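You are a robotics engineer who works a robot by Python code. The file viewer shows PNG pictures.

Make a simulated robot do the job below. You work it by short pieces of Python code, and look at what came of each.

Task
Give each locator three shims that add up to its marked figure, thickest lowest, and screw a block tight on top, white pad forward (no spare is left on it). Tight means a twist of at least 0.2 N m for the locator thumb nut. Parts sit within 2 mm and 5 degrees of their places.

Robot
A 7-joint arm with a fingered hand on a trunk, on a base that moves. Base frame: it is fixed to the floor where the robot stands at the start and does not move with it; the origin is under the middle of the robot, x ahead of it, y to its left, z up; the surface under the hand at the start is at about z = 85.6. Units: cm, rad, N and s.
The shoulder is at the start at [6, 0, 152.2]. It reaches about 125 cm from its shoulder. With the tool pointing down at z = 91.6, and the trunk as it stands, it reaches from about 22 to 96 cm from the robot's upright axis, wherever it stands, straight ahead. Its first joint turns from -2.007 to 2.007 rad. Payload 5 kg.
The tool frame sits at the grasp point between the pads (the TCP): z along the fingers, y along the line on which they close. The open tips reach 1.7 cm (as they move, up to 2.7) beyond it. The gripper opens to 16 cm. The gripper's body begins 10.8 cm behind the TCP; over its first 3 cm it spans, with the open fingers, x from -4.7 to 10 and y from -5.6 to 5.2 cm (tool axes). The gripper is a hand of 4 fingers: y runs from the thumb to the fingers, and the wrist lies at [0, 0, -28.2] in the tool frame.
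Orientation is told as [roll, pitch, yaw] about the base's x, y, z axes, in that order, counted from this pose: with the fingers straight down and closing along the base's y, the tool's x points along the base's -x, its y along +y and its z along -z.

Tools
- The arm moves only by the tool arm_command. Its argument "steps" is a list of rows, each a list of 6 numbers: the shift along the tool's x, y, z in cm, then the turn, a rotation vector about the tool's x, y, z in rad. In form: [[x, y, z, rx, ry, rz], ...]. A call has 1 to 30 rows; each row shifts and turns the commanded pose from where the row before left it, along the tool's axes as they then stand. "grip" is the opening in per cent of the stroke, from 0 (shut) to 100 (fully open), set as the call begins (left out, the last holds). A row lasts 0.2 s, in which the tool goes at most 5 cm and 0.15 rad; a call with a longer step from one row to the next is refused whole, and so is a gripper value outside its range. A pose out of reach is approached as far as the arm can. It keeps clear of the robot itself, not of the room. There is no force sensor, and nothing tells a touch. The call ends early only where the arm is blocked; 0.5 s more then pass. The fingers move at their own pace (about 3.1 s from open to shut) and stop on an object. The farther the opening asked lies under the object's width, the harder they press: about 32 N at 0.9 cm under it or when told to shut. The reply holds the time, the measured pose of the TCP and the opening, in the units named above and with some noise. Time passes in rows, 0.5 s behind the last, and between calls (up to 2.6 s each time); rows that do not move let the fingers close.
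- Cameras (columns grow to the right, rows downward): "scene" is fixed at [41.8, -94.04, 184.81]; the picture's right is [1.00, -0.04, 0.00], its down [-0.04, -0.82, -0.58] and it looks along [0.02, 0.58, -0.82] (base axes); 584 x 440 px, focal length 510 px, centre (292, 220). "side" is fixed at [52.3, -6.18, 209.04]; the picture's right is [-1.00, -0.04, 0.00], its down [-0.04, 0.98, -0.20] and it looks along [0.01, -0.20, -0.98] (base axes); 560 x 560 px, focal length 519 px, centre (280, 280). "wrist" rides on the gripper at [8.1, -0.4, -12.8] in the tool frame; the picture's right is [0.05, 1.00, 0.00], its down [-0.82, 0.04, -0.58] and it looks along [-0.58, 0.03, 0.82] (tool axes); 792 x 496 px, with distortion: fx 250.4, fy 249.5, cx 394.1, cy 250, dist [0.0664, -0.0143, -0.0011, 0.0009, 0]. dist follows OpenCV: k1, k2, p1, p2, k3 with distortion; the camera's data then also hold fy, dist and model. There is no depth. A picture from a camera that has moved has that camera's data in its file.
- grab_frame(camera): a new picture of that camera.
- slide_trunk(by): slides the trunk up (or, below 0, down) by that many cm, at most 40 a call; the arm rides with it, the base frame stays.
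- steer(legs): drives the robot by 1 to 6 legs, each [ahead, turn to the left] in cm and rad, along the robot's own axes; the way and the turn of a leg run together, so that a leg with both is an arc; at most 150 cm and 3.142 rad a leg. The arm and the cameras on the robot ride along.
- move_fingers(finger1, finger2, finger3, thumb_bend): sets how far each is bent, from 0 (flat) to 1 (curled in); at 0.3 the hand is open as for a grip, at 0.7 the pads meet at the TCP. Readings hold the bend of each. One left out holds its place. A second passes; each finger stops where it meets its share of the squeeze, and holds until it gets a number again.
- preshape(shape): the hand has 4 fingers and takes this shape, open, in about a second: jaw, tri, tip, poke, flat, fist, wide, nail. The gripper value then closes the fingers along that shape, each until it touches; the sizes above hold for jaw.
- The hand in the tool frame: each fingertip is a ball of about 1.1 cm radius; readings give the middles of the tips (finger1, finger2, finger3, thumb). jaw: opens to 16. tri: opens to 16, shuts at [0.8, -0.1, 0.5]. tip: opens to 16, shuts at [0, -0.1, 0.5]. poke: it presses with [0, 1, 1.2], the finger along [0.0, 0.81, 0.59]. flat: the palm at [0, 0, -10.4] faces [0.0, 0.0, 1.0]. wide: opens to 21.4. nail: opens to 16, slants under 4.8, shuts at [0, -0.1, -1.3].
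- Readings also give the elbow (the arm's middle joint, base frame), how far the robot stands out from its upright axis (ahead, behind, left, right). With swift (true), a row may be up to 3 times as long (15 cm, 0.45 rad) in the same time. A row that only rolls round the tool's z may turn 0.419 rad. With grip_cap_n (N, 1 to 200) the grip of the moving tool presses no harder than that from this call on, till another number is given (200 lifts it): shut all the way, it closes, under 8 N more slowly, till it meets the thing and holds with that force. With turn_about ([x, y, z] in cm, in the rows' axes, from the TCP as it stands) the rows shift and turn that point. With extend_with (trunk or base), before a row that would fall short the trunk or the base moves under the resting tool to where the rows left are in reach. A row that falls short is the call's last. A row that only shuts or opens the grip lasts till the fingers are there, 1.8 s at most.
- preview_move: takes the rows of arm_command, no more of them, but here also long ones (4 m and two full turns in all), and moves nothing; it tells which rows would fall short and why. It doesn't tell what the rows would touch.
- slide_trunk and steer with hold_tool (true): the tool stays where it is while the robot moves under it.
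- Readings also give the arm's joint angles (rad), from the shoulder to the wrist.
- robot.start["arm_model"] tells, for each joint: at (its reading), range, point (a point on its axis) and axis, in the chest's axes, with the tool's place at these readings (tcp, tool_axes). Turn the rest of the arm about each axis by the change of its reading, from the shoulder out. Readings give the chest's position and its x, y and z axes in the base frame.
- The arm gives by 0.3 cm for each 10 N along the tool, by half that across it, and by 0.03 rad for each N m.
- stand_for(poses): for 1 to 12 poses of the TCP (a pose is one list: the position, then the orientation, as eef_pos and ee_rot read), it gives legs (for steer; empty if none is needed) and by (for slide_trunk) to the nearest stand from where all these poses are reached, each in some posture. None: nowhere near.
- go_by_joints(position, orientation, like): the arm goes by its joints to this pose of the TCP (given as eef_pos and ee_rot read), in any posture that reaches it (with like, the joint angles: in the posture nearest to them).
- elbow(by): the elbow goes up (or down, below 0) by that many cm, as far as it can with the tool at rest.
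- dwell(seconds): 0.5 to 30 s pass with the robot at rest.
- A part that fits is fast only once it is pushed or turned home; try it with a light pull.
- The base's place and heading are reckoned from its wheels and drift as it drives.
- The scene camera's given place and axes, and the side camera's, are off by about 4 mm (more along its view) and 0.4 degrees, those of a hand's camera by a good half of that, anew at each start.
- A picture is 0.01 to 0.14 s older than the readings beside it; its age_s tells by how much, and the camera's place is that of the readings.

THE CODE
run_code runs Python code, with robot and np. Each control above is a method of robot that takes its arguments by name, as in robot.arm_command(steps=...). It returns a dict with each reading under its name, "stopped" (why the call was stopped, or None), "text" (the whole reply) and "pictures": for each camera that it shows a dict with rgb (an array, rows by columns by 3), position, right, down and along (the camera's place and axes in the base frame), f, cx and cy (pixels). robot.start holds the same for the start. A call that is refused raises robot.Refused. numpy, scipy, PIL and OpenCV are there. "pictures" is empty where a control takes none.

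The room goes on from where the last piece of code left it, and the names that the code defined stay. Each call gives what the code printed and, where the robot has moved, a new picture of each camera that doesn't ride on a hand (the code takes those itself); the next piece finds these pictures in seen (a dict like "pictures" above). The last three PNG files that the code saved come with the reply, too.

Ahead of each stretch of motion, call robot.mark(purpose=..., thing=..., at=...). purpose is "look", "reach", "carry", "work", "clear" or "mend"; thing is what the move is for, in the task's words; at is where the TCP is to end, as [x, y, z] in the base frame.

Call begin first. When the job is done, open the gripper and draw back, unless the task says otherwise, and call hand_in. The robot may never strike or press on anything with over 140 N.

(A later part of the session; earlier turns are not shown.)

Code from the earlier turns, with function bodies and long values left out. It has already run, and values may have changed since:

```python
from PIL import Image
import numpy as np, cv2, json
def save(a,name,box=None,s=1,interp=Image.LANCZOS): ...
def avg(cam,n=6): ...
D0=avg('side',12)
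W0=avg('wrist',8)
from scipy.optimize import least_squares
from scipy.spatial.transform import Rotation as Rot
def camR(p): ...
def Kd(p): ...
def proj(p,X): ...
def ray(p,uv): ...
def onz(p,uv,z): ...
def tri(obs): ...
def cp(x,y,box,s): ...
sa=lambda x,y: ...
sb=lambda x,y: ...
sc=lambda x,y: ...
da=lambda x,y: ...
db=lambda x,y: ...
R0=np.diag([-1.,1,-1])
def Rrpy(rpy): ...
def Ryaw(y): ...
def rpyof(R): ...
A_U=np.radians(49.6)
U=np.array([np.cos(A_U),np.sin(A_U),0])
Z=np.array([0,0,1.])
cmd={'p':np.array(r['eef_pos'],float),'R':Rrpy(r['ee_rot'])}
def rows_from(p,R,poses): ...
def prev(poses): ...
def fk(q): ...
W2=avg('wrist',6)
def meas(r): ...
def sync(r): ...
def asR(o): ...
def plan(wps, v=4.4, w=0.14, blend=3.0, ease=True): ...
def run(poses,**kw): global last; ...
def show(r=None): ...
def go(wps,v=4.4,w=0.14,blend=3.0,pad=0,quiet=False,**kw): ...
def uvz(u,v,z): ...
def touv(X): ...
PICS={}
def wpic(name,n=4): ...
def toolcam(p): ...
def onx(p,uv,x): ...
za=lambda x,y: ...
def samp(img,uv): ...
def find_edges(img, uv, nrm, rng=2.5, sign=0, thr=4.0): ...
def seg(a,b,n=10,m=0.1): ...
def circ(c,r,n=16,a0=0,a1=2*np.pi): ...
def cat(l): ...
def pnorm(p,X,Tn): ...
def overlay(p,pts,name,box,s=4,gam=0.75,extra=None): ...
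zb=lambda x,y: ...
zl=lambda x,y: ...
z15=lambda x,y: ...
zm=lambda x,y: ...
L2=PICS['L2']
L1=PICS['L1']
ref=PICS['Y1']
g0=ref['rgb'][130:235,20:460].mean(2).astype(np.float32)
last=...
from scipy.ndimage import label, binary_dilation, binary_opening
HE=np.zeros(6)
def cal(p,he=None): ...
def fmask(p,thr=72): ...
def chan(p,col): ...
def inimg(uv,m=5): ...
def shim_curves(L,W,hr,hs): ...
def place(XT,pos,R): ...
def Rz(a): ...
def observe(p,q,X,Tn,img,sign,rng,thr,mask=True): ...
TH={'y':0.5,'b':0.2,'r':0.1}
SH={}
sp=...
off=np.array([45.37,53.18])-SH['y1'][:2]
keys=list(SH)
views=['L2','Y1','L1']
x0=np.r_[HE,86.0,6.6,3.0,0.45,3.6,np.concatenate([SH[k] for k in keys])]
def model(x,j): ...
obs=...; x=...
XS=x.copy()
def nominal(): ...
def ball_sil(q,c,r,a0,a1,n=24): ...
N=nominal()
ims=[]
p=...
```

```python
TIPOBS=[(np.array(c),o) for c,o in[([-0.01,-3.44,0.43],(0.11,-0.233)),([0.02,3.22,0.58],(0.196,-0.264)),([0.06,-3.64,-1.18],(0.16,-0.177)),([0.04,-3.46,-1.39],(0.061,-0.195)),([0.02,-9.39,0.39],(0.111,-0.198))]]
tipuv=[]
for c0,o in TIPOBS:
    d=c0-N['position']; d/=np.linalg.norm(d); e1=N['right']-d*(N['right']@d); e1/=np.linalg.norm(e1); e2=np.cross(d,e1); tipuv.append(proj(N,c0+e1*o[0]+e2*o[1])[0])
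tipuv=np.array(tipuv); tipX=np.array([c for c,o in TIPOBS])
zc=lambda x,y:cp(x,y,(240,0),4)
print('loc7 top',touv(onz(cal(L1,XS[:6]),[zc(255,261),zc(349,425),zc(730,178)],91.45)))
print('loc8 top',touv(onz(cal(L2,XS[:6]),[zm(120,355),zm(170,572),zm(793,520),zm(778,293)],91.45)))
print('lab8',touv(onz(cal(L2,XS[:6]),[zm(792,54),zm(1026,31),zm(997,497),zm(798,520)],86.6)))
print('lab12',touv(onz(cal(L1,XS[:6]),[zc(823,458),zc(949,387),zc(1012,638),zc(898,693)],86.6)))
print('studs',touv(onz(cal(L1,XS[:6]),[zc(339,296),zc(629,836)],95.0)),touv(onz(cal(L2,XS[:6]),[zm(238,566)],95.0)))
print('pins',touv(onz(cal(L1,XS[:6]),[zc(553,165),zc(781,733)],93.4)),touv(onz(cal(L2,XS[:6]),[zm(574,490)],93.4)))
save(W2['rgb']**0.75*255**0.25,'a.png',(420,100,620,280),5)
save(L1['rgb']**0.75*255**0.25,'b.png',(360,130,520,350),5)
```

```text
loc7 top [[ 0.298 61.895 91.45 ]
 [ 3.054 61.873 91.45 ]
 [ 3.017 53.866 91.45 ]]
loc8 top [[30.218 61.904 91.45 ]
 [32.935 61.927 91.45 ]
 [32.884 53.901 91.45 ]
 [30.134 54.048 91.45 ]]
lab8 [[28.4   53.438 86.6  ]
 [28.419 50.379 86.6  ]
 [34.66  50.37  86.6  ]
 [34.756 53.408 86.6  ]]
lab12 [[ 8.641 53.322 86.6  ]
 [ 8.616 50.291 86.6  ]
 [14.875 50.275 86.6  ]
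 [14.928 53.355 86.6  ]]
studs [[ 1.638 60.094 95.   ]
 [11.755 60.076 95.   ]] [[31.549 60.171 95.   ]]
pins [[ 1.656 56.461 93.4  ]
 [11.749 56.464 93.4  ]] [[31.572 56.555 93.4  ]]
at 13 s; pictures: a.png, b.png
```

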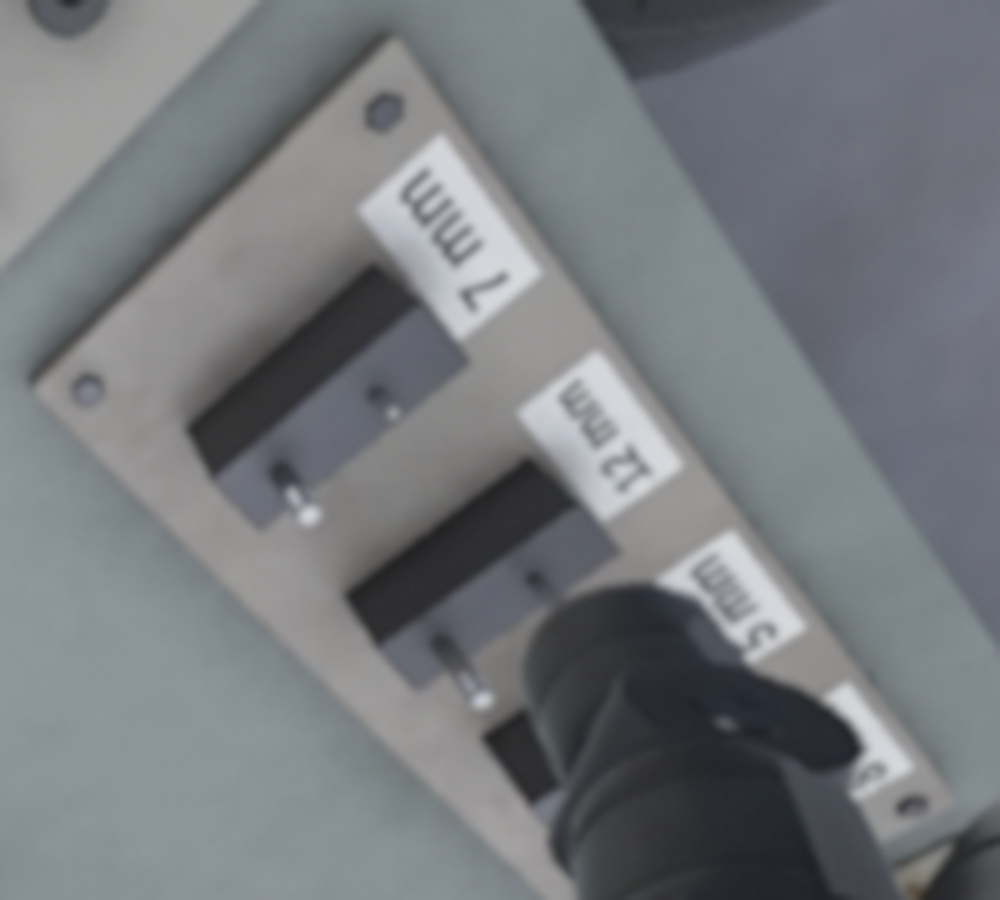

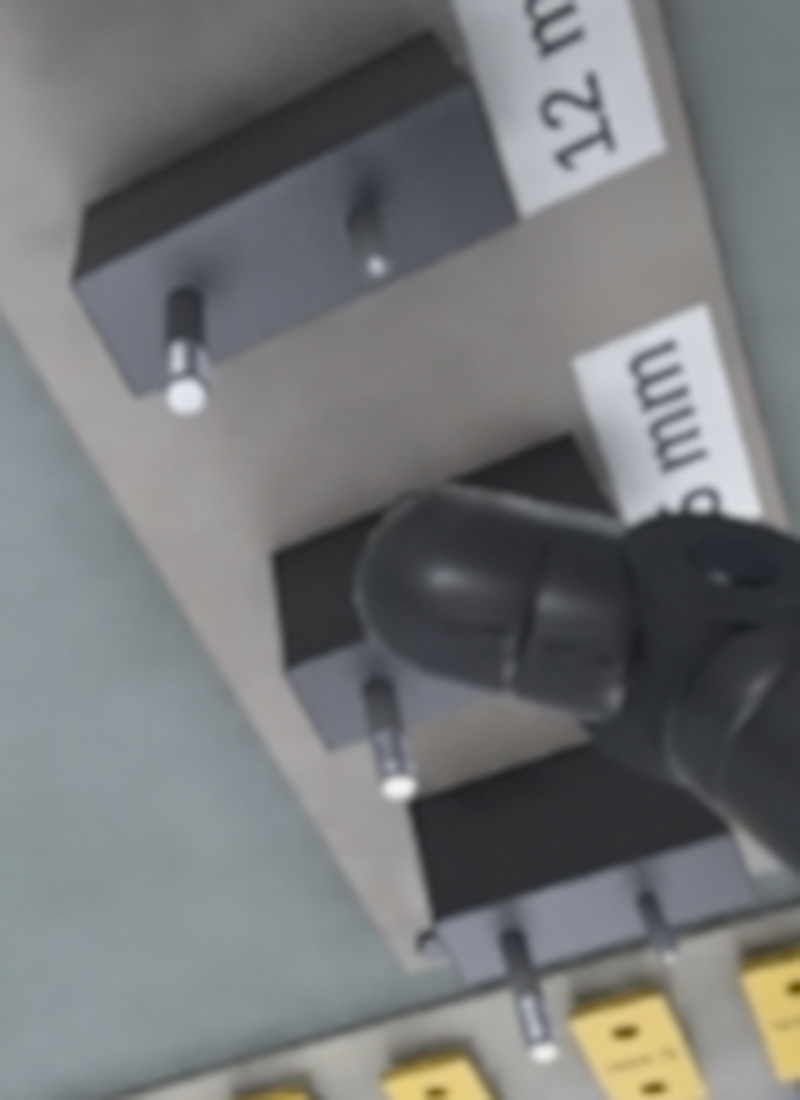

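```python
zw=lambda x,y:cp(x,y,(420,100),5); zq=lambda x,y:cp(x,y,(360,130),5)
# fixture frame: origin at the 7 mm stud; a along the row, b from pin to stud.  f=[u0,v0,yaw,ztop,zplate,hw,bback,bfront,hstud,hpin,labw,labb0,labb1]
def fx(f,a,b,z):
    c,s=np.cos(f[2]),np.sin(f[2]); return uvz(f[0]+a*c+b*s,f[1]-a*s+b*c,z)
def P_(f,name,i):
    a=10*i
    return {'stud':(a,0,f[3]+f[8]),'pin':(a,-3.6,f[3]+f[9]),'tb-':(a-f[5],f[6],f[3]),'tb+':(a+f[5],f[6],f[3]),'tf-':(a-f[5],f[7],f[3]),'tf+':(a+f[5],f[7],f[3]),
    'bb-':(a-f[5],f[6],f[4]),'bf-':(a-f[5],f[7],f[4]),'l--':(a-f[10],f[11],f[4]),'l-f':(a-f[10],f[12],f[4]),'l+f':(a+f[10],f[12],f[4]),'l+-':(a+f[10],f[11],f[4])}[name]
FO=[('W2','stud',0,zw(309,514)),('W2','stud',1,zw(482,699)),('W2','pin',0,zw(393,411)),('W2','tb-',0,zw(214,478)),('W2','tb+',0,zw(262,531)),('W2','tf+',0,zw(469,361)),('W2','bb-',0,zw(187,429)),('W2','bf-',0,zw(374,264)),
('W2','tb-',1,zw(379,645)),('W2','tb+',1,zw(417,691)),('W2','tf+',1,zw(621,551)),('W2','bb-',1,zw(345,596)),('W2','bf-',1,zw(528,459)),('W2','bb-',2,zw(482,738)),
('W2','l--',0,zw(357,209)),('W2','l-f',0,zw(441,133)),('W2','l+f',0,zw(541,273)),('W2','l--',1,zw(517,412)),('W2','l-f',1,zw(599,350)),('W2','l+f',1,zw(683,467)),('W2','l-f',2,zw(734,531)),('W2','l+f',2,zw(804,626)),('W2','l-f',3,zw(846,684)),
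('L1','stud',0,zc(339,296)),('L1','pin',0,zc(553,165)),('L1','tb-',0,zc(255,261)),('L1','tb+',0,zc(349,425)),('L1','tf+',0,zc(730,178)),('L1','l+-',0,zc(765,275)),('L1','l+f',0,zc(903,190)),
('L1','stud',1,zq(186,395)),('L1','pin',1,zq(376,265)),('L1','tb-',1,zq(73,281)),('L1','tb+',1,zq(136,397)),('L1','tf+',1,zq(521,216)),('L1','bb-',1,zq(85,208)),('L1','bf-',1,zq(432,31)),
('L1','l--',1,zc(823,458)),('L1','l-f',1,zc(949,387)),('L1','l+f',1,zc(1012,638)),('L1','l--',2,zq(573,358)),('L1','l-f',2,zq(708,303)),
('L1','stud',2,zq(398,787)),('L1','tb-',2,zq(285,671)),('L1','tb+',2,zq(330,752)),('L1','bb-',2,zq(272,553)),('L1','bf-',2,zq(570,433)),('L1','stud',3,zq(543,1052)),('L1','tb-',3,zq(434,922)),('L1','bb-',3,zq(409,803)),('L1','pin',3,zq(668,956)),
('L2','stud',3,zm(238,566)),('L2','pin',3,zm(574,490)),('L2','tb-',3,zm(120,355)),('L2','tb+',3,zm(170,572)),('L2','tf+',3,zm(793,520)),('L2','tf-',3,zm(778,293)),('L2','bb-',3,zm(194,256)),('L2','bf-',3,zm(755,207)),
('L2','l--',3,zm(792,54)),('L2','l-f',3,zm(1026,31)),('L2','l+f',3,zm(997,497)),('L2','l+f',2,z15(690,92)),('L2','l+-',2,z15(634,98)),('Y1','l+f',3,z15(673,7)),('Y1','l+-',3,z15(587,1.5))]
f0=np.array([1.65,60.1,0,91.45,86.6,1.4,1.8,-6.2,3.5,1.9,3.1,-6.7,-9.7]); nx=len(XS); VW=['W2','L1','L2','Y1']
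def vcal(vn,y):
    q=cal(PICS[vn],y[:6]); d=y[nx+13+6*VW.index(vn):][:6]; return cal(q,d)
def res(y):
    qs={vn:vcal(vn,y) for vn in VW}; f=y[nx:nx+13]; M=[model(y,j)[0] for j in range(len(keys))]
    r1=[((proj(qs[vn],M[j][ok])-e[ok])*n[ok]).sum(1)*0.35 for vn,j,e,n,ok in obs]
    r2=[(proj(qs[vn],fx(f,*P_(f,nm,i)))[0]-uv) for vn,nm,i,uv in FO]
    r3=(proj(cal(N,y[:6]),tipX)-tipuv).ravel()*0.6
    return np.concatenate(r1+r2+[r3,y[:3]/0.25*0.3,y[3:6]/0.004*0.3,(y[nx+13:].reshape(-1,6)/np.array([.02,.02,.02,.001,.001,.001])).ravel()*0.3])
y=np.r_[XS,f0,np.zeros(24)]
s=least_squares(res,y,loss='soft_l1',f_scale=0.4,max_nfev=25); y=s.x
print('he',y[:6],'shim',y[6:11]); print('fix',y[nx:nx+13]); print(y[nx+13:].reshape(-1,6))
f=y[nx:nx+13]
print([(vn,nm,i,np.round(proj(vcal(vn,y),fx(f,*P_(f,nm,i)))[0]-uv,1).tolist()) for vn,nm,i,uv in FO if nm in('stud','pin') or np.linalg.norm(proj(vcal(vn,y),fx(f,*P_(f,nm,i)))[0]-uv)>0.7])
print(proj(cal(N,y[:6]),tipX)-tipuv)
for j,k in enumerate(keys): print(k,y[11+3*j:14+3*j])
HE=y[:6].copy(); FX=f.copy()
Y=cal(PICS['Y1']);L2c=cal(L2)
for k,a,b in[('tray c',zb(634,857),zl(1022,639)),('bolt',zb(607,844),zl(997,629)),('tray c2',zb(780,56),None)]:
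    if b: X,e=tri([(Y,a),(L2c,b)]); print(k,touv(X),e)
```

```text
he [-0.156  0.203  0.124  0.     0.001 -0.002] shim [86.357  6.469  3.219  0.423  3.578]
fix [ 1.487 60.084 -0.004 91.367 86.751  1.332  1.703 -6.168  3.605  1.967  3.112 -6.733 -9.739]
[[-0.015  0.005 -0.01   0.     0.     0.   ]
 [ 0.005 -0.019  0.01  -0.001 -0.     0.001]
 [ 0.067  0.074  0.04   0.001  0.    -0.001]
 [-0.031 -0.013 -0.031  0.    -0.    -0.   ]]
[('W2', 'stud', 0, [-0.2, 0.2]), ('W2', 'stud', 1, [0.1, 0.3]), ('W2', 'pin', 0, [-0.0, 0.4]), ('W2', 'tb+', 0, [-0.6, -0.5]), ('W2', 'bb-', 0, [-0.7, -0.2]), ('W2', 'tb-', 1, [0.3, 1.9]), ('W2', 'tb+', 1, [0.9, 1.1]), ('W2', 'tf+', 1, [1.1, 1.2]), ('W2', 'bb-', 1, [-0.7, -0.2]), ('W2', 'l+f', 2, [0.6, 0.5]), ('W2', 'l-f', 3, [0.7, -0.1]), ('L1', 'stud', 0, [0.1, 0.2]), ('L1', 'pin', 0, [-0.1, -0.0]), ('L1', 'tb-', 0, [1.3, -0.3]), ('L1', 'tb+', 0, [0.3, -1.2]), ('L1', 'stud', 1, [-0.1, -0.1]), ('L1', 'pin', 1, [-0.0, -0.1]), ('L1', 'tb-', 1, [-0.4, 1.4]), ('L1', 'tb+', 1, [0.1, 1.3]), ('L1', 'tf+', 1, [0.2, 2.0]), ('L1', 'stud', 2, [-0.0, -0.2]), ('L1', 'tb-', 2, [-0.2, -1.8]), ('L1', 'tb+', 2, [-0.3, -2.4]), ('L1', 'stud', 3, [0.2, -0.0]), ('L1', 'pin', 3, [0.2, 0.1]), ('L2', 'stud', 3, [0.0, 0.3]), ('L2', 'pin', 3, [0.1, -0.4]), ('L2', 'tf+', 3, [-0.8, -0.2]), ('L2', 'tf-', 3, [0.9, 0.6])]
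[[ 0.523  0.314]
 [-0.154  0.63 ]
 [-0.489 -0.542]
 [ 1.384 -0.199]
 [-0.423 -0.109]]
y1 [45.442 53.353 -0.02 ]
y2 [45.385 59.052  0.002]
y3 [45.94  66.124  0.001]
y4 [45.347 72.36  -0.059]
y5 [45.114 78.845 -0.   ]
b1 [54.027 52.964 -0.004]
b2 [53.979 59.558 -0.006]
b3 [53.939 66.144 -0.006]
b4 [53.881 72.724 -0.001]
b5 [53.841 79.283 -0.002]
r1 [62.023 52.999 -0.008]
r2 [62.601 59.584 -0.005]
r3 [61.922 66.17  -0.011]
r5 [61.804 79.315 -0.003]
tray c [68.615 48.241 84.103] [array([ 0.045, -0.044]), array([-0.03 ,  0.035])]
bolt [67.081 49.347 84.673] [array([ 0.132, -0.162]), array([-0.082,  0.127])]
at 13 s; pictures: none, as the robot has not moved
```

```python
FIG=[0.7,1.2,0.5,0.8]
def P_(f,name,i):
    a=10*i; zt=f[3]-FIG[i]
    return {'stud':(a,0,f[3]+f[8]),'pin':(a,-3.6,f[3]+f[9]),'tb-':(a-f[5],f[6],zt),'tb+':(a+f[5],f[6],zt),'tf-':(a-f[5],f[7],zt),'tf+':(a+f[5],f[7],zt),
    'bb-':(a-f[5],f[6],f[4]),'bf-':(a-f[5],f[7],f[4]),'l--':(a-f[10],f[11],f[4]),'l-f':(a-f[10],f[12],f[4]),'l+f':(a+f[10],f[12],f[4]),'l+-':(a+f[10],f[11],f[4])}[name]
y[nx+3]+=0.8; y[nx+8]-=0.8; y[nx+9]-=0.8
s=least_squares(res,y,loss='soft_l1',f_scale=0.4,max_nfev=25); y=s.x; f=y[nx:nx+13]
print('he',y[:6],'shim',y[6:11]); print('fix',f); print(y[nx+13:].reshape(-1,6))
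print([(vn,nm,i,np.round(proj(vcal(vn,y),fx(f,*P_(f,nm,i)))[0]-uv,1).tolist()) for vn,nm,i,uv in FO if np.linalg.norm(proj(vcal(vn,y),fx(f,*P_(f,nm,i)))[0]-uv)>0.6])
print(proj(cal(N,y[:6]),tipX)-tipuv)
for j,k in enumerate(keys): SH[k]=y[11+3*j:14+3*j].copy(); print(k,SH[k])
HE=y[:6].copy(); FX=f.copy(); ZREST=y[6]
for z in(85.2,85.4,85.6,85.8):
    print(z,'Y1',touv(onz(vcal('Y1',y),[zb(780,56),zb(0,11),zb(634,857)],z))[:,:2].ravel(),'L2',touv(onz(vcal('L2',y),[zl(950,61),zl(530,91),zl(1022,639)],z))[:,:2].ravel())
save(PICS['Y1']['rgb'],'a.png',(0,90,280,230),4)
```

```text
he [-0.154  0.206  0.123  0.     0.001 -0.002] shim [86.359  6.469  3.219  0.423  3.578]
fix [ 1.489 60.081 -0.004 92.206 86.748  1.339  1.704 -6.177  2.764  1.126  3.112 -6.733 -9.74 ]
[[-0.013  0.007 -0.008  0.     0.     0.   ]
 [ 0.004 -0.028  0.008 -0.001 -0.     0.001]
 [ 0.067  0.084  0.036  0.     0.    -0.001]
 [-0.033 -0.011 -0.031  0.    -0.    -0.   ]]
[('W2', 'tb-', 0, [-0.4, 0.5]), ('W2', 'bb-', 0, [-0.7, -0.2]), ('W2', 'bf-', 0, [-0.2, -0.6]), ('W2', 'tb-', 1, [-0.3, 0.9]), ('W2', 'bb-', 1, [-0.7, -0.2]), ('W2', 'bf-', 1, [0.1, -0.8]), ('W2', 'l+f', 2, [0.7, 0.5]), ('W2', 'l-f', 3, [0.8, -0.1]), ('L1', 'tb-', 0, [0.6, -0.3]), ('L1', 'tb+', 0, [0.0, -0.8]), ('L1', 'tf+', 1, [-0.5, 0.8]), ('L2', 'tf+', 3, [-0.7, -0.0]), ('L2', 'tf-', 3, [1.0, 0.6])]
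[[ 0.518  0.315]
 [-0.163  0.611]
 [-0.493 -0.545]
 [ 1.38  -0.203]
 [-0.414 -0.088]]
y1 [45.445 53.354 -0.02 ]
y2 [45.387 59.053  0.002]
y3 [45.94  66.125  0.001]
y4 [45.346 72.361 -0.059]
y5 [45.112 78.847 -0.   ]
b1 [54.029 52.966 -0.004]
b2 [53.98  59.561 -0.007]
b3 [53.94  66.147 -0.006]
b4 [53.88  72.726 -0.001]
b5 [53.839 79.286 -0.002]
r1 [62.024 53.003 -0.008]
r2 [62.601 59.588 -0.005]
r3 [61.92  66.173 -0.011]
r5 [61.8   79.317 -0.003]
85.2 Y1 [41.633 48.412 41.644 62.798 67.029 48.525] L2 [41.805 51.43  41.736 62.364 67.094 48.492]
85.4 Y1 [41.59  48.459 41.6   62.702 66.735 48.57 ] L2 [41.681 51.462 41.613 62.317 66.788 48.545]
85.6 Y1 [41.547 48.505 41.557 62.607 66.441 48.615] L2 [41.557 51.494 41.489 62.27  66.482 48.598]
85.8 Y1 [41.504 48.552 41.514 62.511 66.148 48.661] L2 [41.433 51.525 41.366 62.223 66.176 48.651]
at 13 s; pictures: a.png
```

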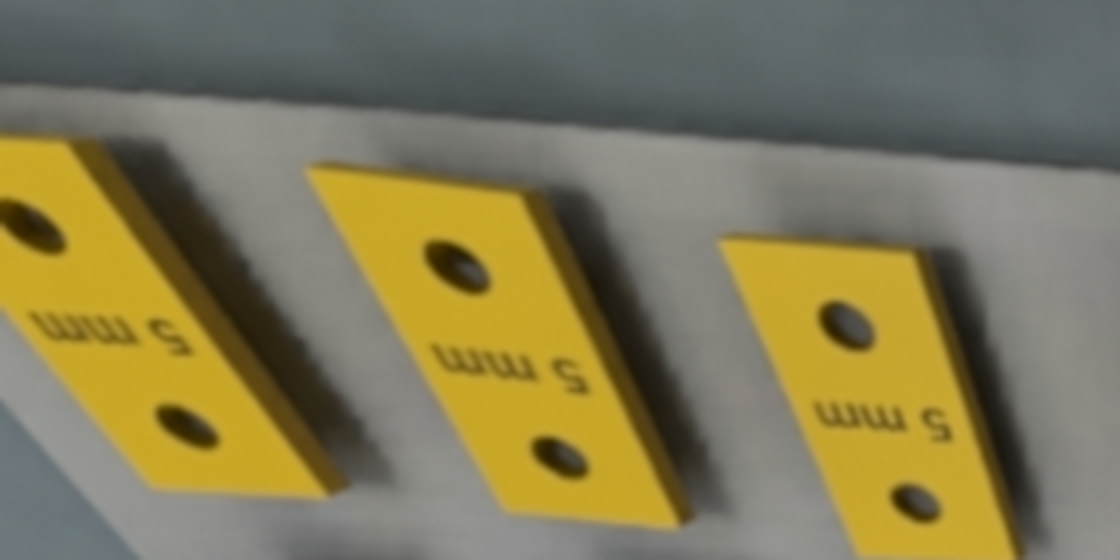

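```python
Nc=cal(N)
print('thumb DIP',onx(Nc,[zb(200,385)],1.4),'thumb mid',onx(Nc,[z15(333,403)],1.7),'f2 DIP',onx(Nc,[zb(912,408)],1.15))
for xx in(4.1,4.3): print('f1 hubs',onx(Nc,[z15(1012,290),z15(1012,349)],xx))
p=PICS['Y1']
chain=[np.array([3,12.33,-1.42])+t*np.array([0,-0.72,-0.69]) for t in np.arange(0,10,1.)]
overlay(p,proj(Nc,np.array(chain)),'a.png',(480,160,792,440),3,0.55,extra=proj(Nc,np.array(chain)+[1.15,0,0]));
S=seen['scene']; save(S['rgb'],'b.png',(320,50,440,160),8)
def tcp_of(p):
    R=camR(p).T@camR(N); return p['position']-R@N['position'],R
t_,R_=tcp_of(p); print(touv(t_),rpyof(R_),touv(np.array(last['eef_pos'])),touv(cmd['p']))
```

```text
thumb DIP [[ 1.4   -4.4   -1.923]] thumb mid [[ 1.7   -6.412 -5.697]] f2 DIP [[ 1.15   4.764 -1.338]]
f1 hubs [[ 4.1   10.923 -2.802]
 [ 4.1    8.046 -6.047]]
f1 hubs [[ 4.3   10.312 -3.336]
 [ 4.3    7.589 -6.408]]
[45.193 52.612 92.627] [-0.005 -0.002  0.865] [45.035 52.685 92.63 ] [44.9 52.8 92.5]
at 13 s; pictures: a.png, b.png
```

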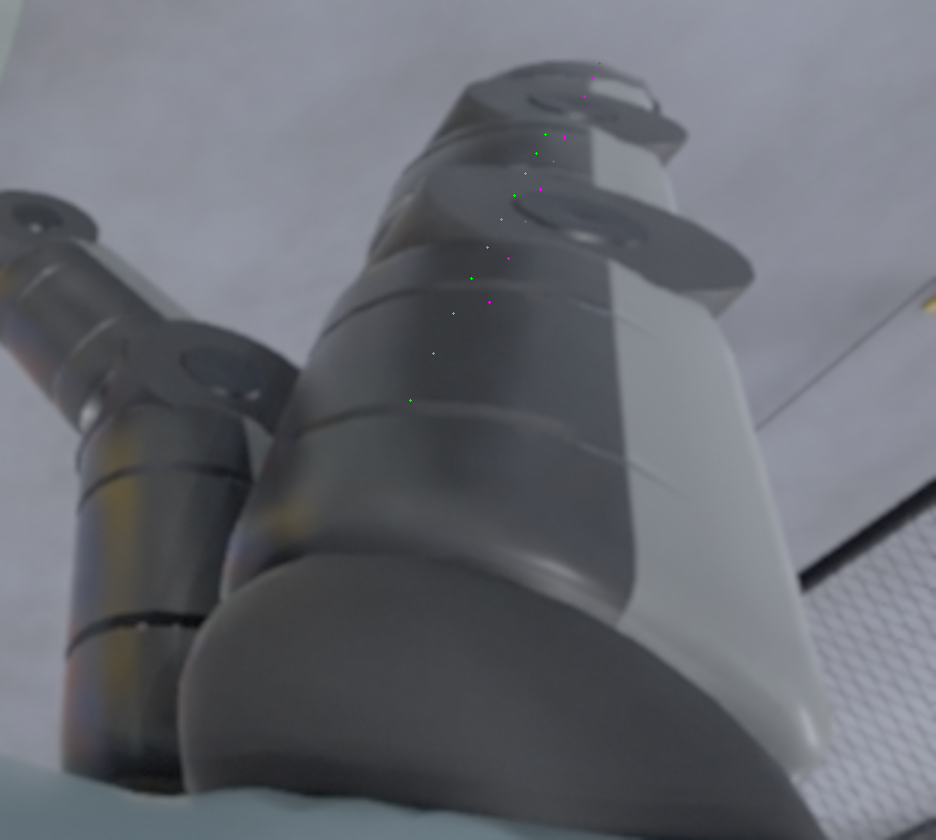

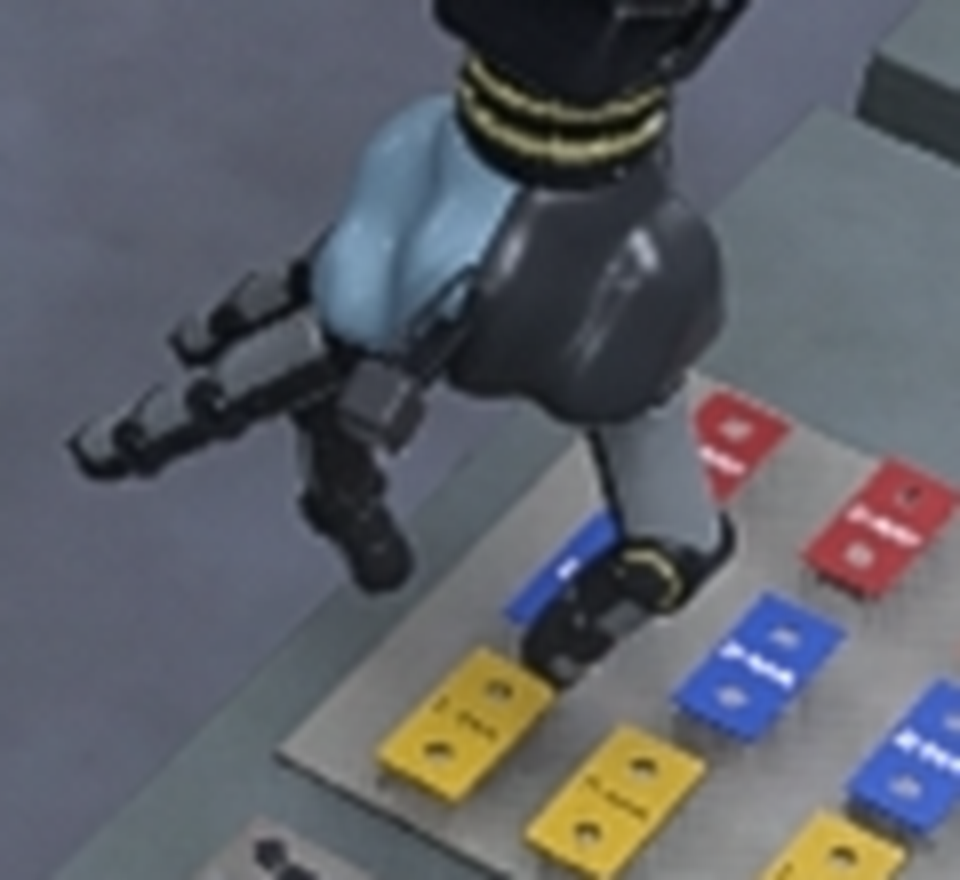

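```python
OFF={'p':np.zeros(3),'R':np.eye(3)}
def upd(p):
    t,R=tcp_of(p); OFF['p']=t-cmd['p']; OFF['R']=R@cmd['R'].T; return t,R
def A(pos,o,*sp): return (np.array(pos)-OFF['p'],OFF['R'].T@asR(o))+tuple(sp)
upd(PICS['Y1'])
SD=(6.44,3.21,0.425,3.59)
def fit_shim(p,col,pos,R,free='xyyaw',rngs=(4,2.5,2),q=None,zprior=0.05,tprior=0.15):
    q=q or cal(p); XT=shim_curves(*SD); z=np.zeros(6)
    pr=np.array([0.02,0.02,0.3/zprior*0.3,0.3/tprior,0.3/tprior,0.2]) if free=='all' else np.array([0.02,0.02,200,3000,3000,0.2])
    g=lambda z:place(XT,pos+z[:3],Rot.from_rotvec(z[3:]).as_matrix()@R)
    for rng in rngs:
        e,n,ok=observe(p,q,*g(z),chan(p,col),-1,rng,6)
        if rng>3.5: ok[44:]=False
        s=least_squares(lambda z:np.r_[((proj(q,g(z)[0][ok])-e[ok])*n[ok]).sum(1),z*pr],z,loss='soft_l1',f_scale=0.3); z=s.x
    return pos+z[:3],Rot.from_rotvec(z[3:]).as_matrix()@R,dict(n=int(ok.sum()),res=float(np.abs(s.fun[:-6]).mean()),uv=proj(q,g(z)[0]),e=e[ok])
def shim_pose(k): s=SH[k]; return uvz(s[0],s[1],ZREST+TH[k[0]]),Rz(A_U+s[2])
def yawof(R): return np.arctan2(R[1,0],R[0,0])
GO=0.7
def grip_pose(k,z):
    c,R=shim_pose(k); g=c+R[:,0]*GO; g[2]=z; return g,yawof(R)
g,yw=grip_pose('b1',89.2)
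robot.mark(purpose='reach',thing='2 mm shim',at=[*g[:2].round(1),87.4])
go([A(g+Z*1.5-U*1.5,yw),A(g,yw)],v=3.0,grip=25,pad=1)
p=wpic('cur'); t,R=upd(p); print('tcp',touv(t),rpyof(R),'want',touv(g),yw)
c,Rs,inf=fit_shim(p,'b',*shim_pose('b1')); print(touv(c),yawof(Rs)-A_U,inf['n'],inf['res'])
c,Rs,inf=fit_shim(p,'b',*shim_pose('b1'),free='all',zprior=1); print(touv(c),Rot.from_matrix(Rs).as_rotvec(),inf['n'],inf['res'])
overlay(p,inf['uv'],'a.png',(250,110,550,350),4);
```

```text
t 14.1 uvz [54.396 52.991 89.41 ] err [-0.153  0.077  0.337] rerr [-0.002 -0.     0.001] w 4.11 tips [-0.08, 2.94, 0.61] [0.01, -3.24, 0.4] q [-0.063, 1.265, 0.068, 1.792, -0.641, 0.11, -1.712]
tcp [54.448 53.028 89.414] [0.002 0.003 0.867] want [54.729 52.969 89.2  ] 0.8612618390650352
[54.021 53.036 86.559] -0.0037724849676112893 72 0.16009084410007063
[54.03  53.034 86.537] [-0.005 -0.002  0.862] 72 0.15152153091056558
at 14 s; pictures: scene, side, a.png
```

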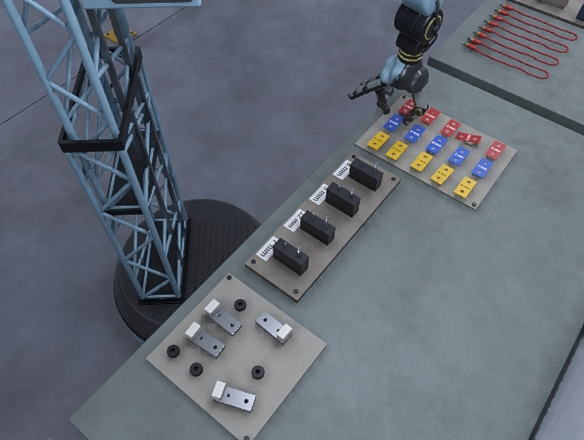

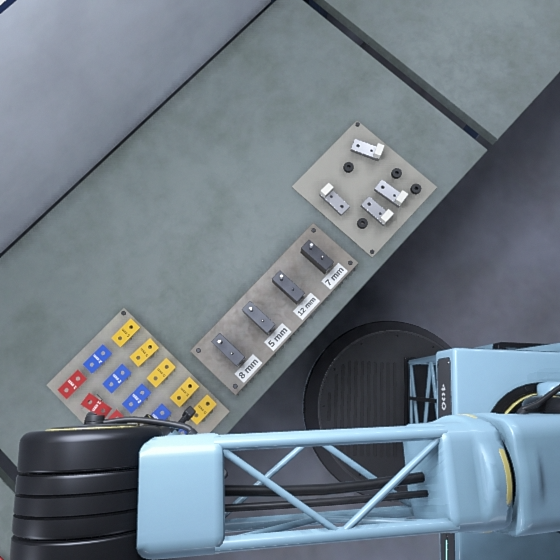

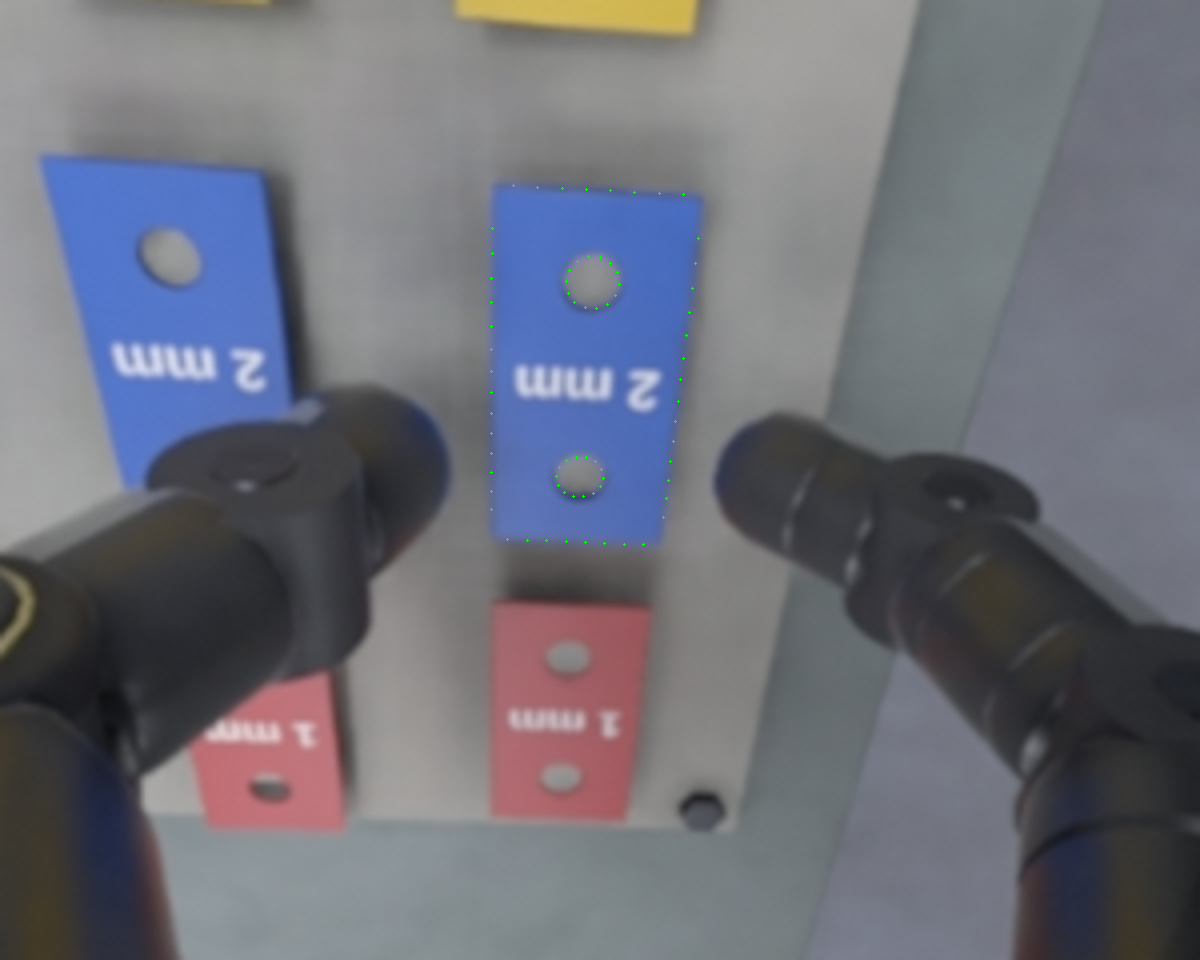

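```python
p=wpic('cur'); t,R=upd(p); print('tcp',touv(t),rpyof(R),'off',touv(OFF['p']))
c,Rs,inf=fit_shim(p,'b',*shim_pose('b1')); SH['b1']=np.r_[touv(c)[:2],yawof(Rs)-A_U]; print(SH['b1'])
g,yw=grip_pose('b1',87.35)
go([A(g,yw)],v=0.8,pad=1)
p=wpic('cur'); t,R=upd(p); print('tcp',touv(t),rpyof(R),'want',touv(g),'off',touv(OFF['p']))
c,Rs,inf=fit_shim(p,'b',*shim_pose('b1'),free='all',zprior=1); print(touv(c),Rot.from_matrix(Rs).as_rotvec(),inf['n'],inf['res'],'in tool',R.T@(c-t))
overlay(p,inf['uv'],'a.png',(250,110,550,350),4);
```

```text
tcp [54.448 53.028 89.414] [0.002 0.003 0.867] off [ 0.012 -0.129  0.341]
[54.022 53.036 -0.004]
t 15.1 uvz [54.617 53.158 87.42 ] err [-0.067 -0.065  0.411] rerr [ 0.002  0.    -0.003] w 4.17 tips [-0.08, 2.94, 0.61] [0.01, -3.24, 0.4] q [-0.061, 1.306, 0.07, 1.756, -0.641, 0.103, -1.707]
tcp [54.662 53.203 87.485] [ 0.005 -0.003  0.857] want [54.722 53.039 87.35 ] off [-0.048  0.035  0.476]
[53.932 53.138 86.599] [ 0.007 -0.002  0.863] 63 0.18244208871713935 in tool [0.733 0.054 0.884]
at 15 s; pictures: scene, side, a.png
```

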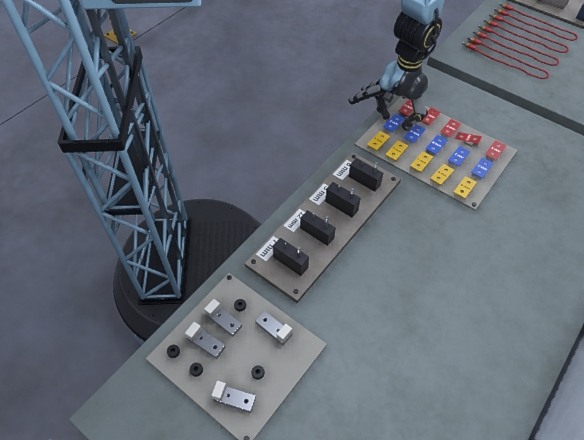

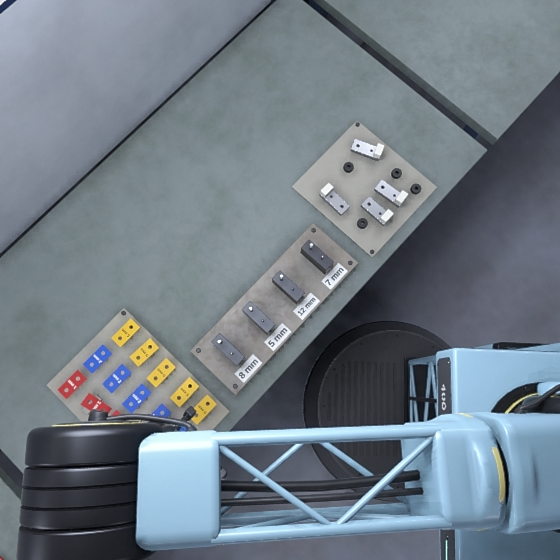

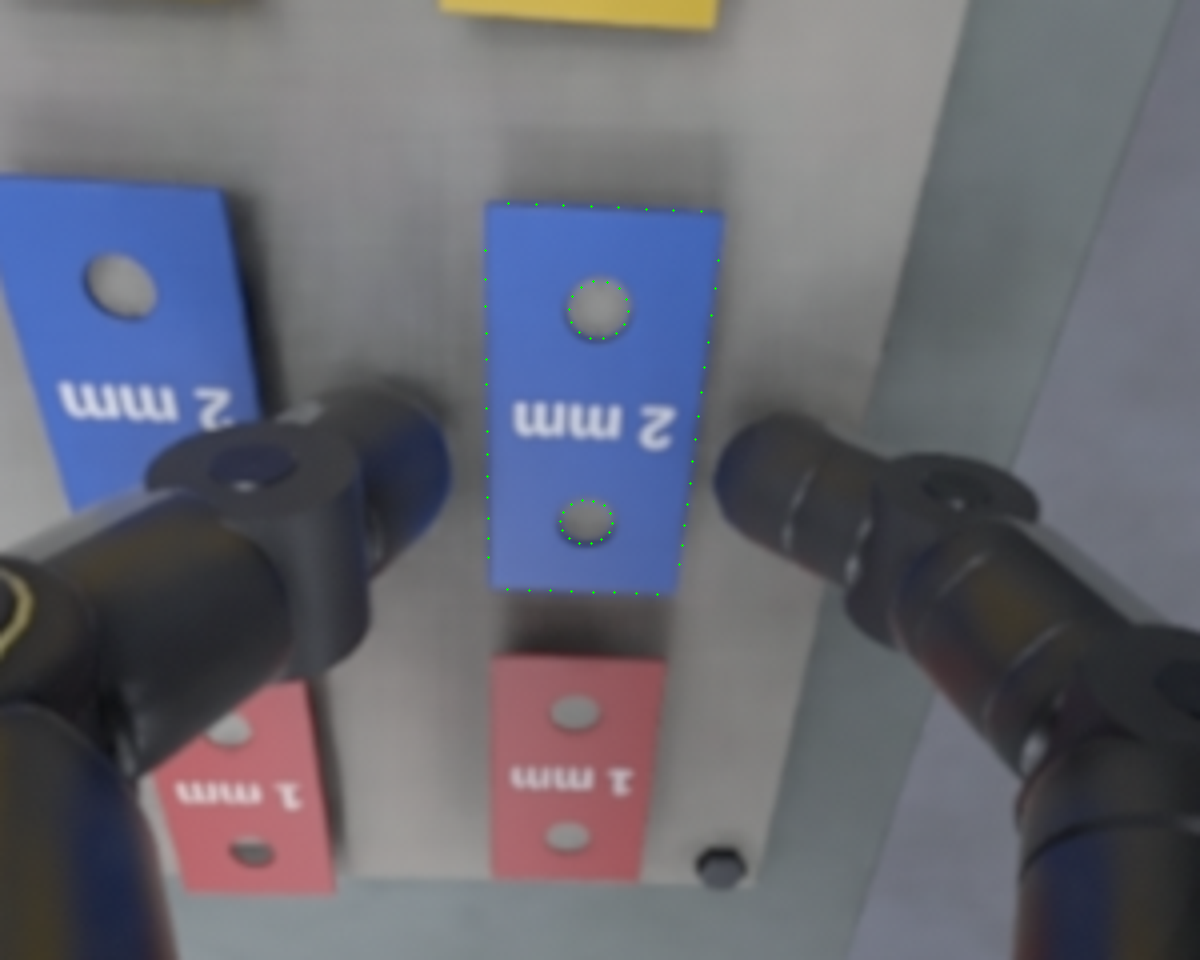

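```python
def nudge(d,rot=None,**kw):
    R=cmd['R'] if rot is None else Rot.from_rotvec(rot).as_matrix()@cmd['R']
    return go([(cmd['p']+np.array(d),R)],**kw)
def hold(n=1,**kw):
    r=run([(cmd['p'],cmd['R'])]*n,**kw); show(r); return r
def in_tool(p,col,c0,R0_=None,**kw):
    # shim pose in the tool frame, from the picture alone
    R0_=np.diag([-1.,1,-1]) if R0_ is None else R0_
    return fit_shim(p,col,np.array(c0,float),R0_,free='all',q=cal(N),zprior=1,tprior=0.5,**kw)
nudge(R@np.array([0,0.06,0.17]),pad=1)
p=wpic('cur'); c,Rs,inf=in_tool(p,'b',[0.7,0,0.75]); print(c,Rot.from_matrix(Rs@R0).as_rotvec(),inf['res'])
hold(3,grip=0,grip_cap_n=10)
p=wpic('cur'); c,Rs,inf=in_tool(p,'b',c); print(c,Rot.from_matrix(Rs@R0).as_rotvec(),inf['res'])
im1=overlay(p,inf['uv'],None,(300,130,500,310),3)
robot.mark(purpose='carry',thing='2 mm shim',at=[*uvz(21.5,59,92.5).round(1)])
nudge(Z*2.4,v=0.8)
p=wpic('cur'); c,Rs,inf=in_tool(p,'b',c); print(c,Rot.from_matrix(Rs@R0).as_rotvec(),inf['res'])
im2=overlay(p,inf['uv'],None,(300,130,500,310),3); Image.fromarray(np.hstack([im1,im2])).save('a.png')
```

```text
t 15.6 uvz [54.631 53.159 87.41 ] err [-0.012 -0.095  0.571] rerr [-0.003 -0.006 -0.005] w 4.06 tips [-0.08, 2.94, 0.61] [0.01, -3.24, 0.4] q [-0.075, 1.306, 0.058, 1.759, -0.639, 0.093, -1.698]
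[0.755 0.05  0.859] [-0.004  0.002 -0.007] 0.17888480152420758
t 16.7 uvz [54.879 53.25  87.45 ] err [0.218 0.035 0.611] rerr [-0.003 -0.008 -0.003] w 2.77 tips [-0.07, 2.41, 0.6] [0.04, -2.82, 0.56] q [-0.079, 1.304, 0.054, 1.759, -0.637, 0.089, -1.696]
[ 0.839 -0.096  0.913] [-0.007  0.004  0.033] 0.20143173514937432
t 18.2 uvz [54.769 53.121 89.59 ] err [0.048 0.035 0.351] rerr [ 0.004 -0.    -0.004] w 0.79 tips [0.1, 1.25, 0.62] [0.05, -1.82, 0.39] q [-0.056, 1.265, 0.077, 1.789, -0.644, 0.112, -1.703]
[ 1.12  -0.093  1.211] [-0.225 -0.189 -0.006] 0.05348695664842637
at 18 s; pictures: scene, side, a.png
```

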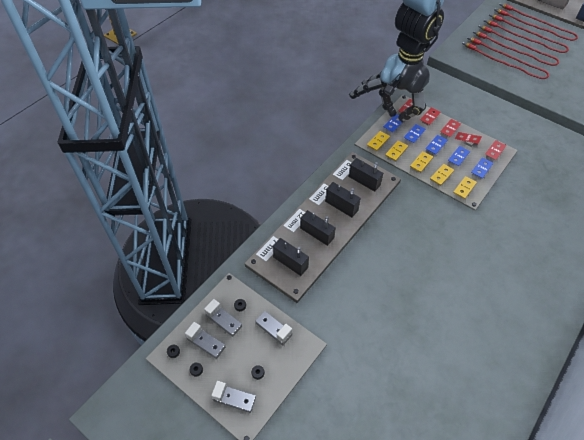

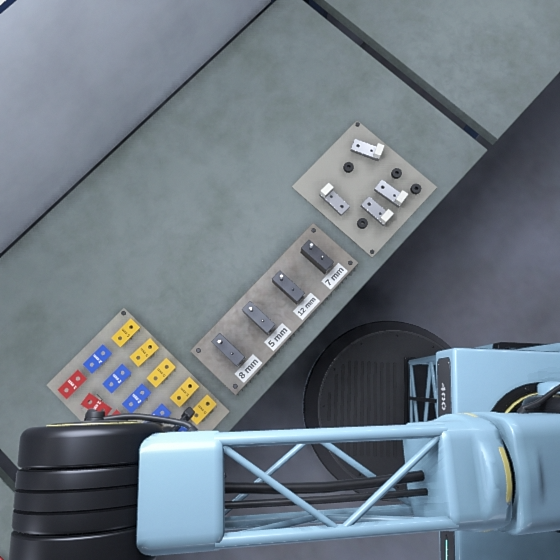

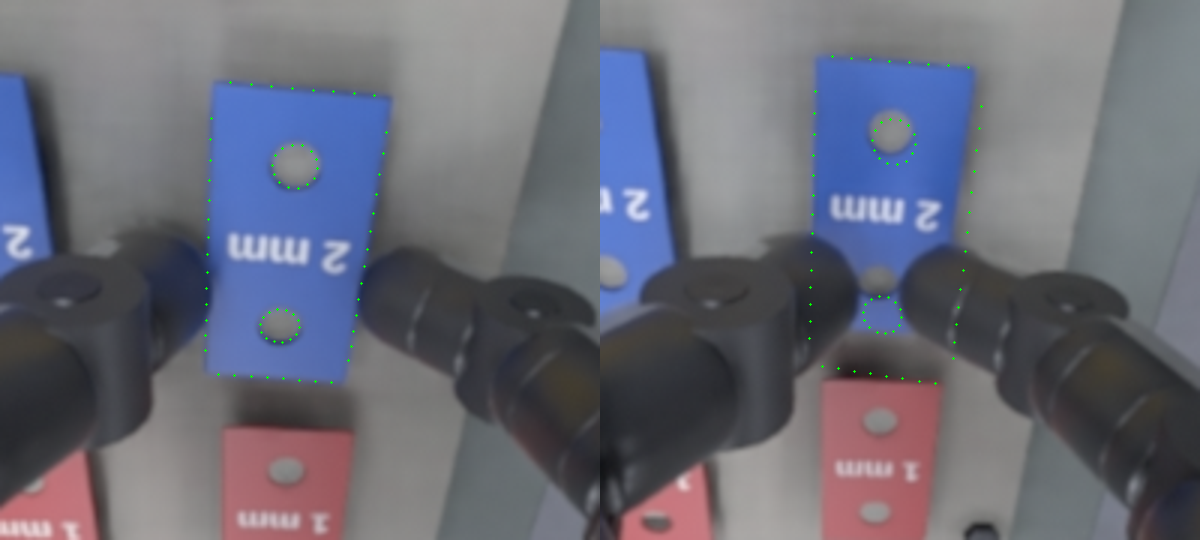

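```python
p=wpic('cur',8); t,R=upd(p)
c,Rs,inf=fit_shim(p,'b',*shim_pose('b1'),rngs=(6,4,2.5,2)); print(touv(c),yawof(Rs)-A_U,inf['n'],inf['res']); SH['b1']=np.r_[touv(c)[:2],yawof(Rs)-A_U]
def enh(a,g=0.5): return np.clip(a,0,255)**g*255**(1-g)
def crop(a,box,s): 
    im=Image.fromarray(np.clip(a,0,255).astype(np.uint8)).crop(box); return np.array(im.resize((int(im.width*s),int(im.height*s)),Image.BICUBIC))
Image.fromarray(np.vstack([crop((p['rgb']-20)*2.2,(320,190,470,260),8),crop((L2['rgb']-20)*2.2,(280,205,430,275),8)])).save('a.png')
Image.fromarray(np.vstack([crop((L1['rgb']-20)*2.2,(410,210,560,280),8),crop((L2['rgb']-20)*2.2,(410,210,560,280),8)])).save('b.png')
overlay(p,inf['uv'],'c.png',(250,110,550,350),4);
print('thumb hub',onx(Nc,[za(155,148)],1.4),'finger hub',onx(Nc,[za(1066,207)],1.15))
for xx in(0.3,0.5,0.7,0.9): print('nail',onx(Nc,[za(430,122)],xx))
```

```text
[53.949 53.283 86.559] -0.036400944908237864 45 0.26343016063198055
thumb hub [[ 1.4   -5.825 -2.131]] finger hub [[ 1.15   5.407 -2.235]]
nail [[ 0.3   -3.035  0.827]]
nail [[ 0.5   -2.969  0.466]]
nail [[ 0.7   -2.903  0.104]]
nail [[ 0.9   -2.837 -0.257]]
at 18 s; pictures: a.png, b.png, c.png
```

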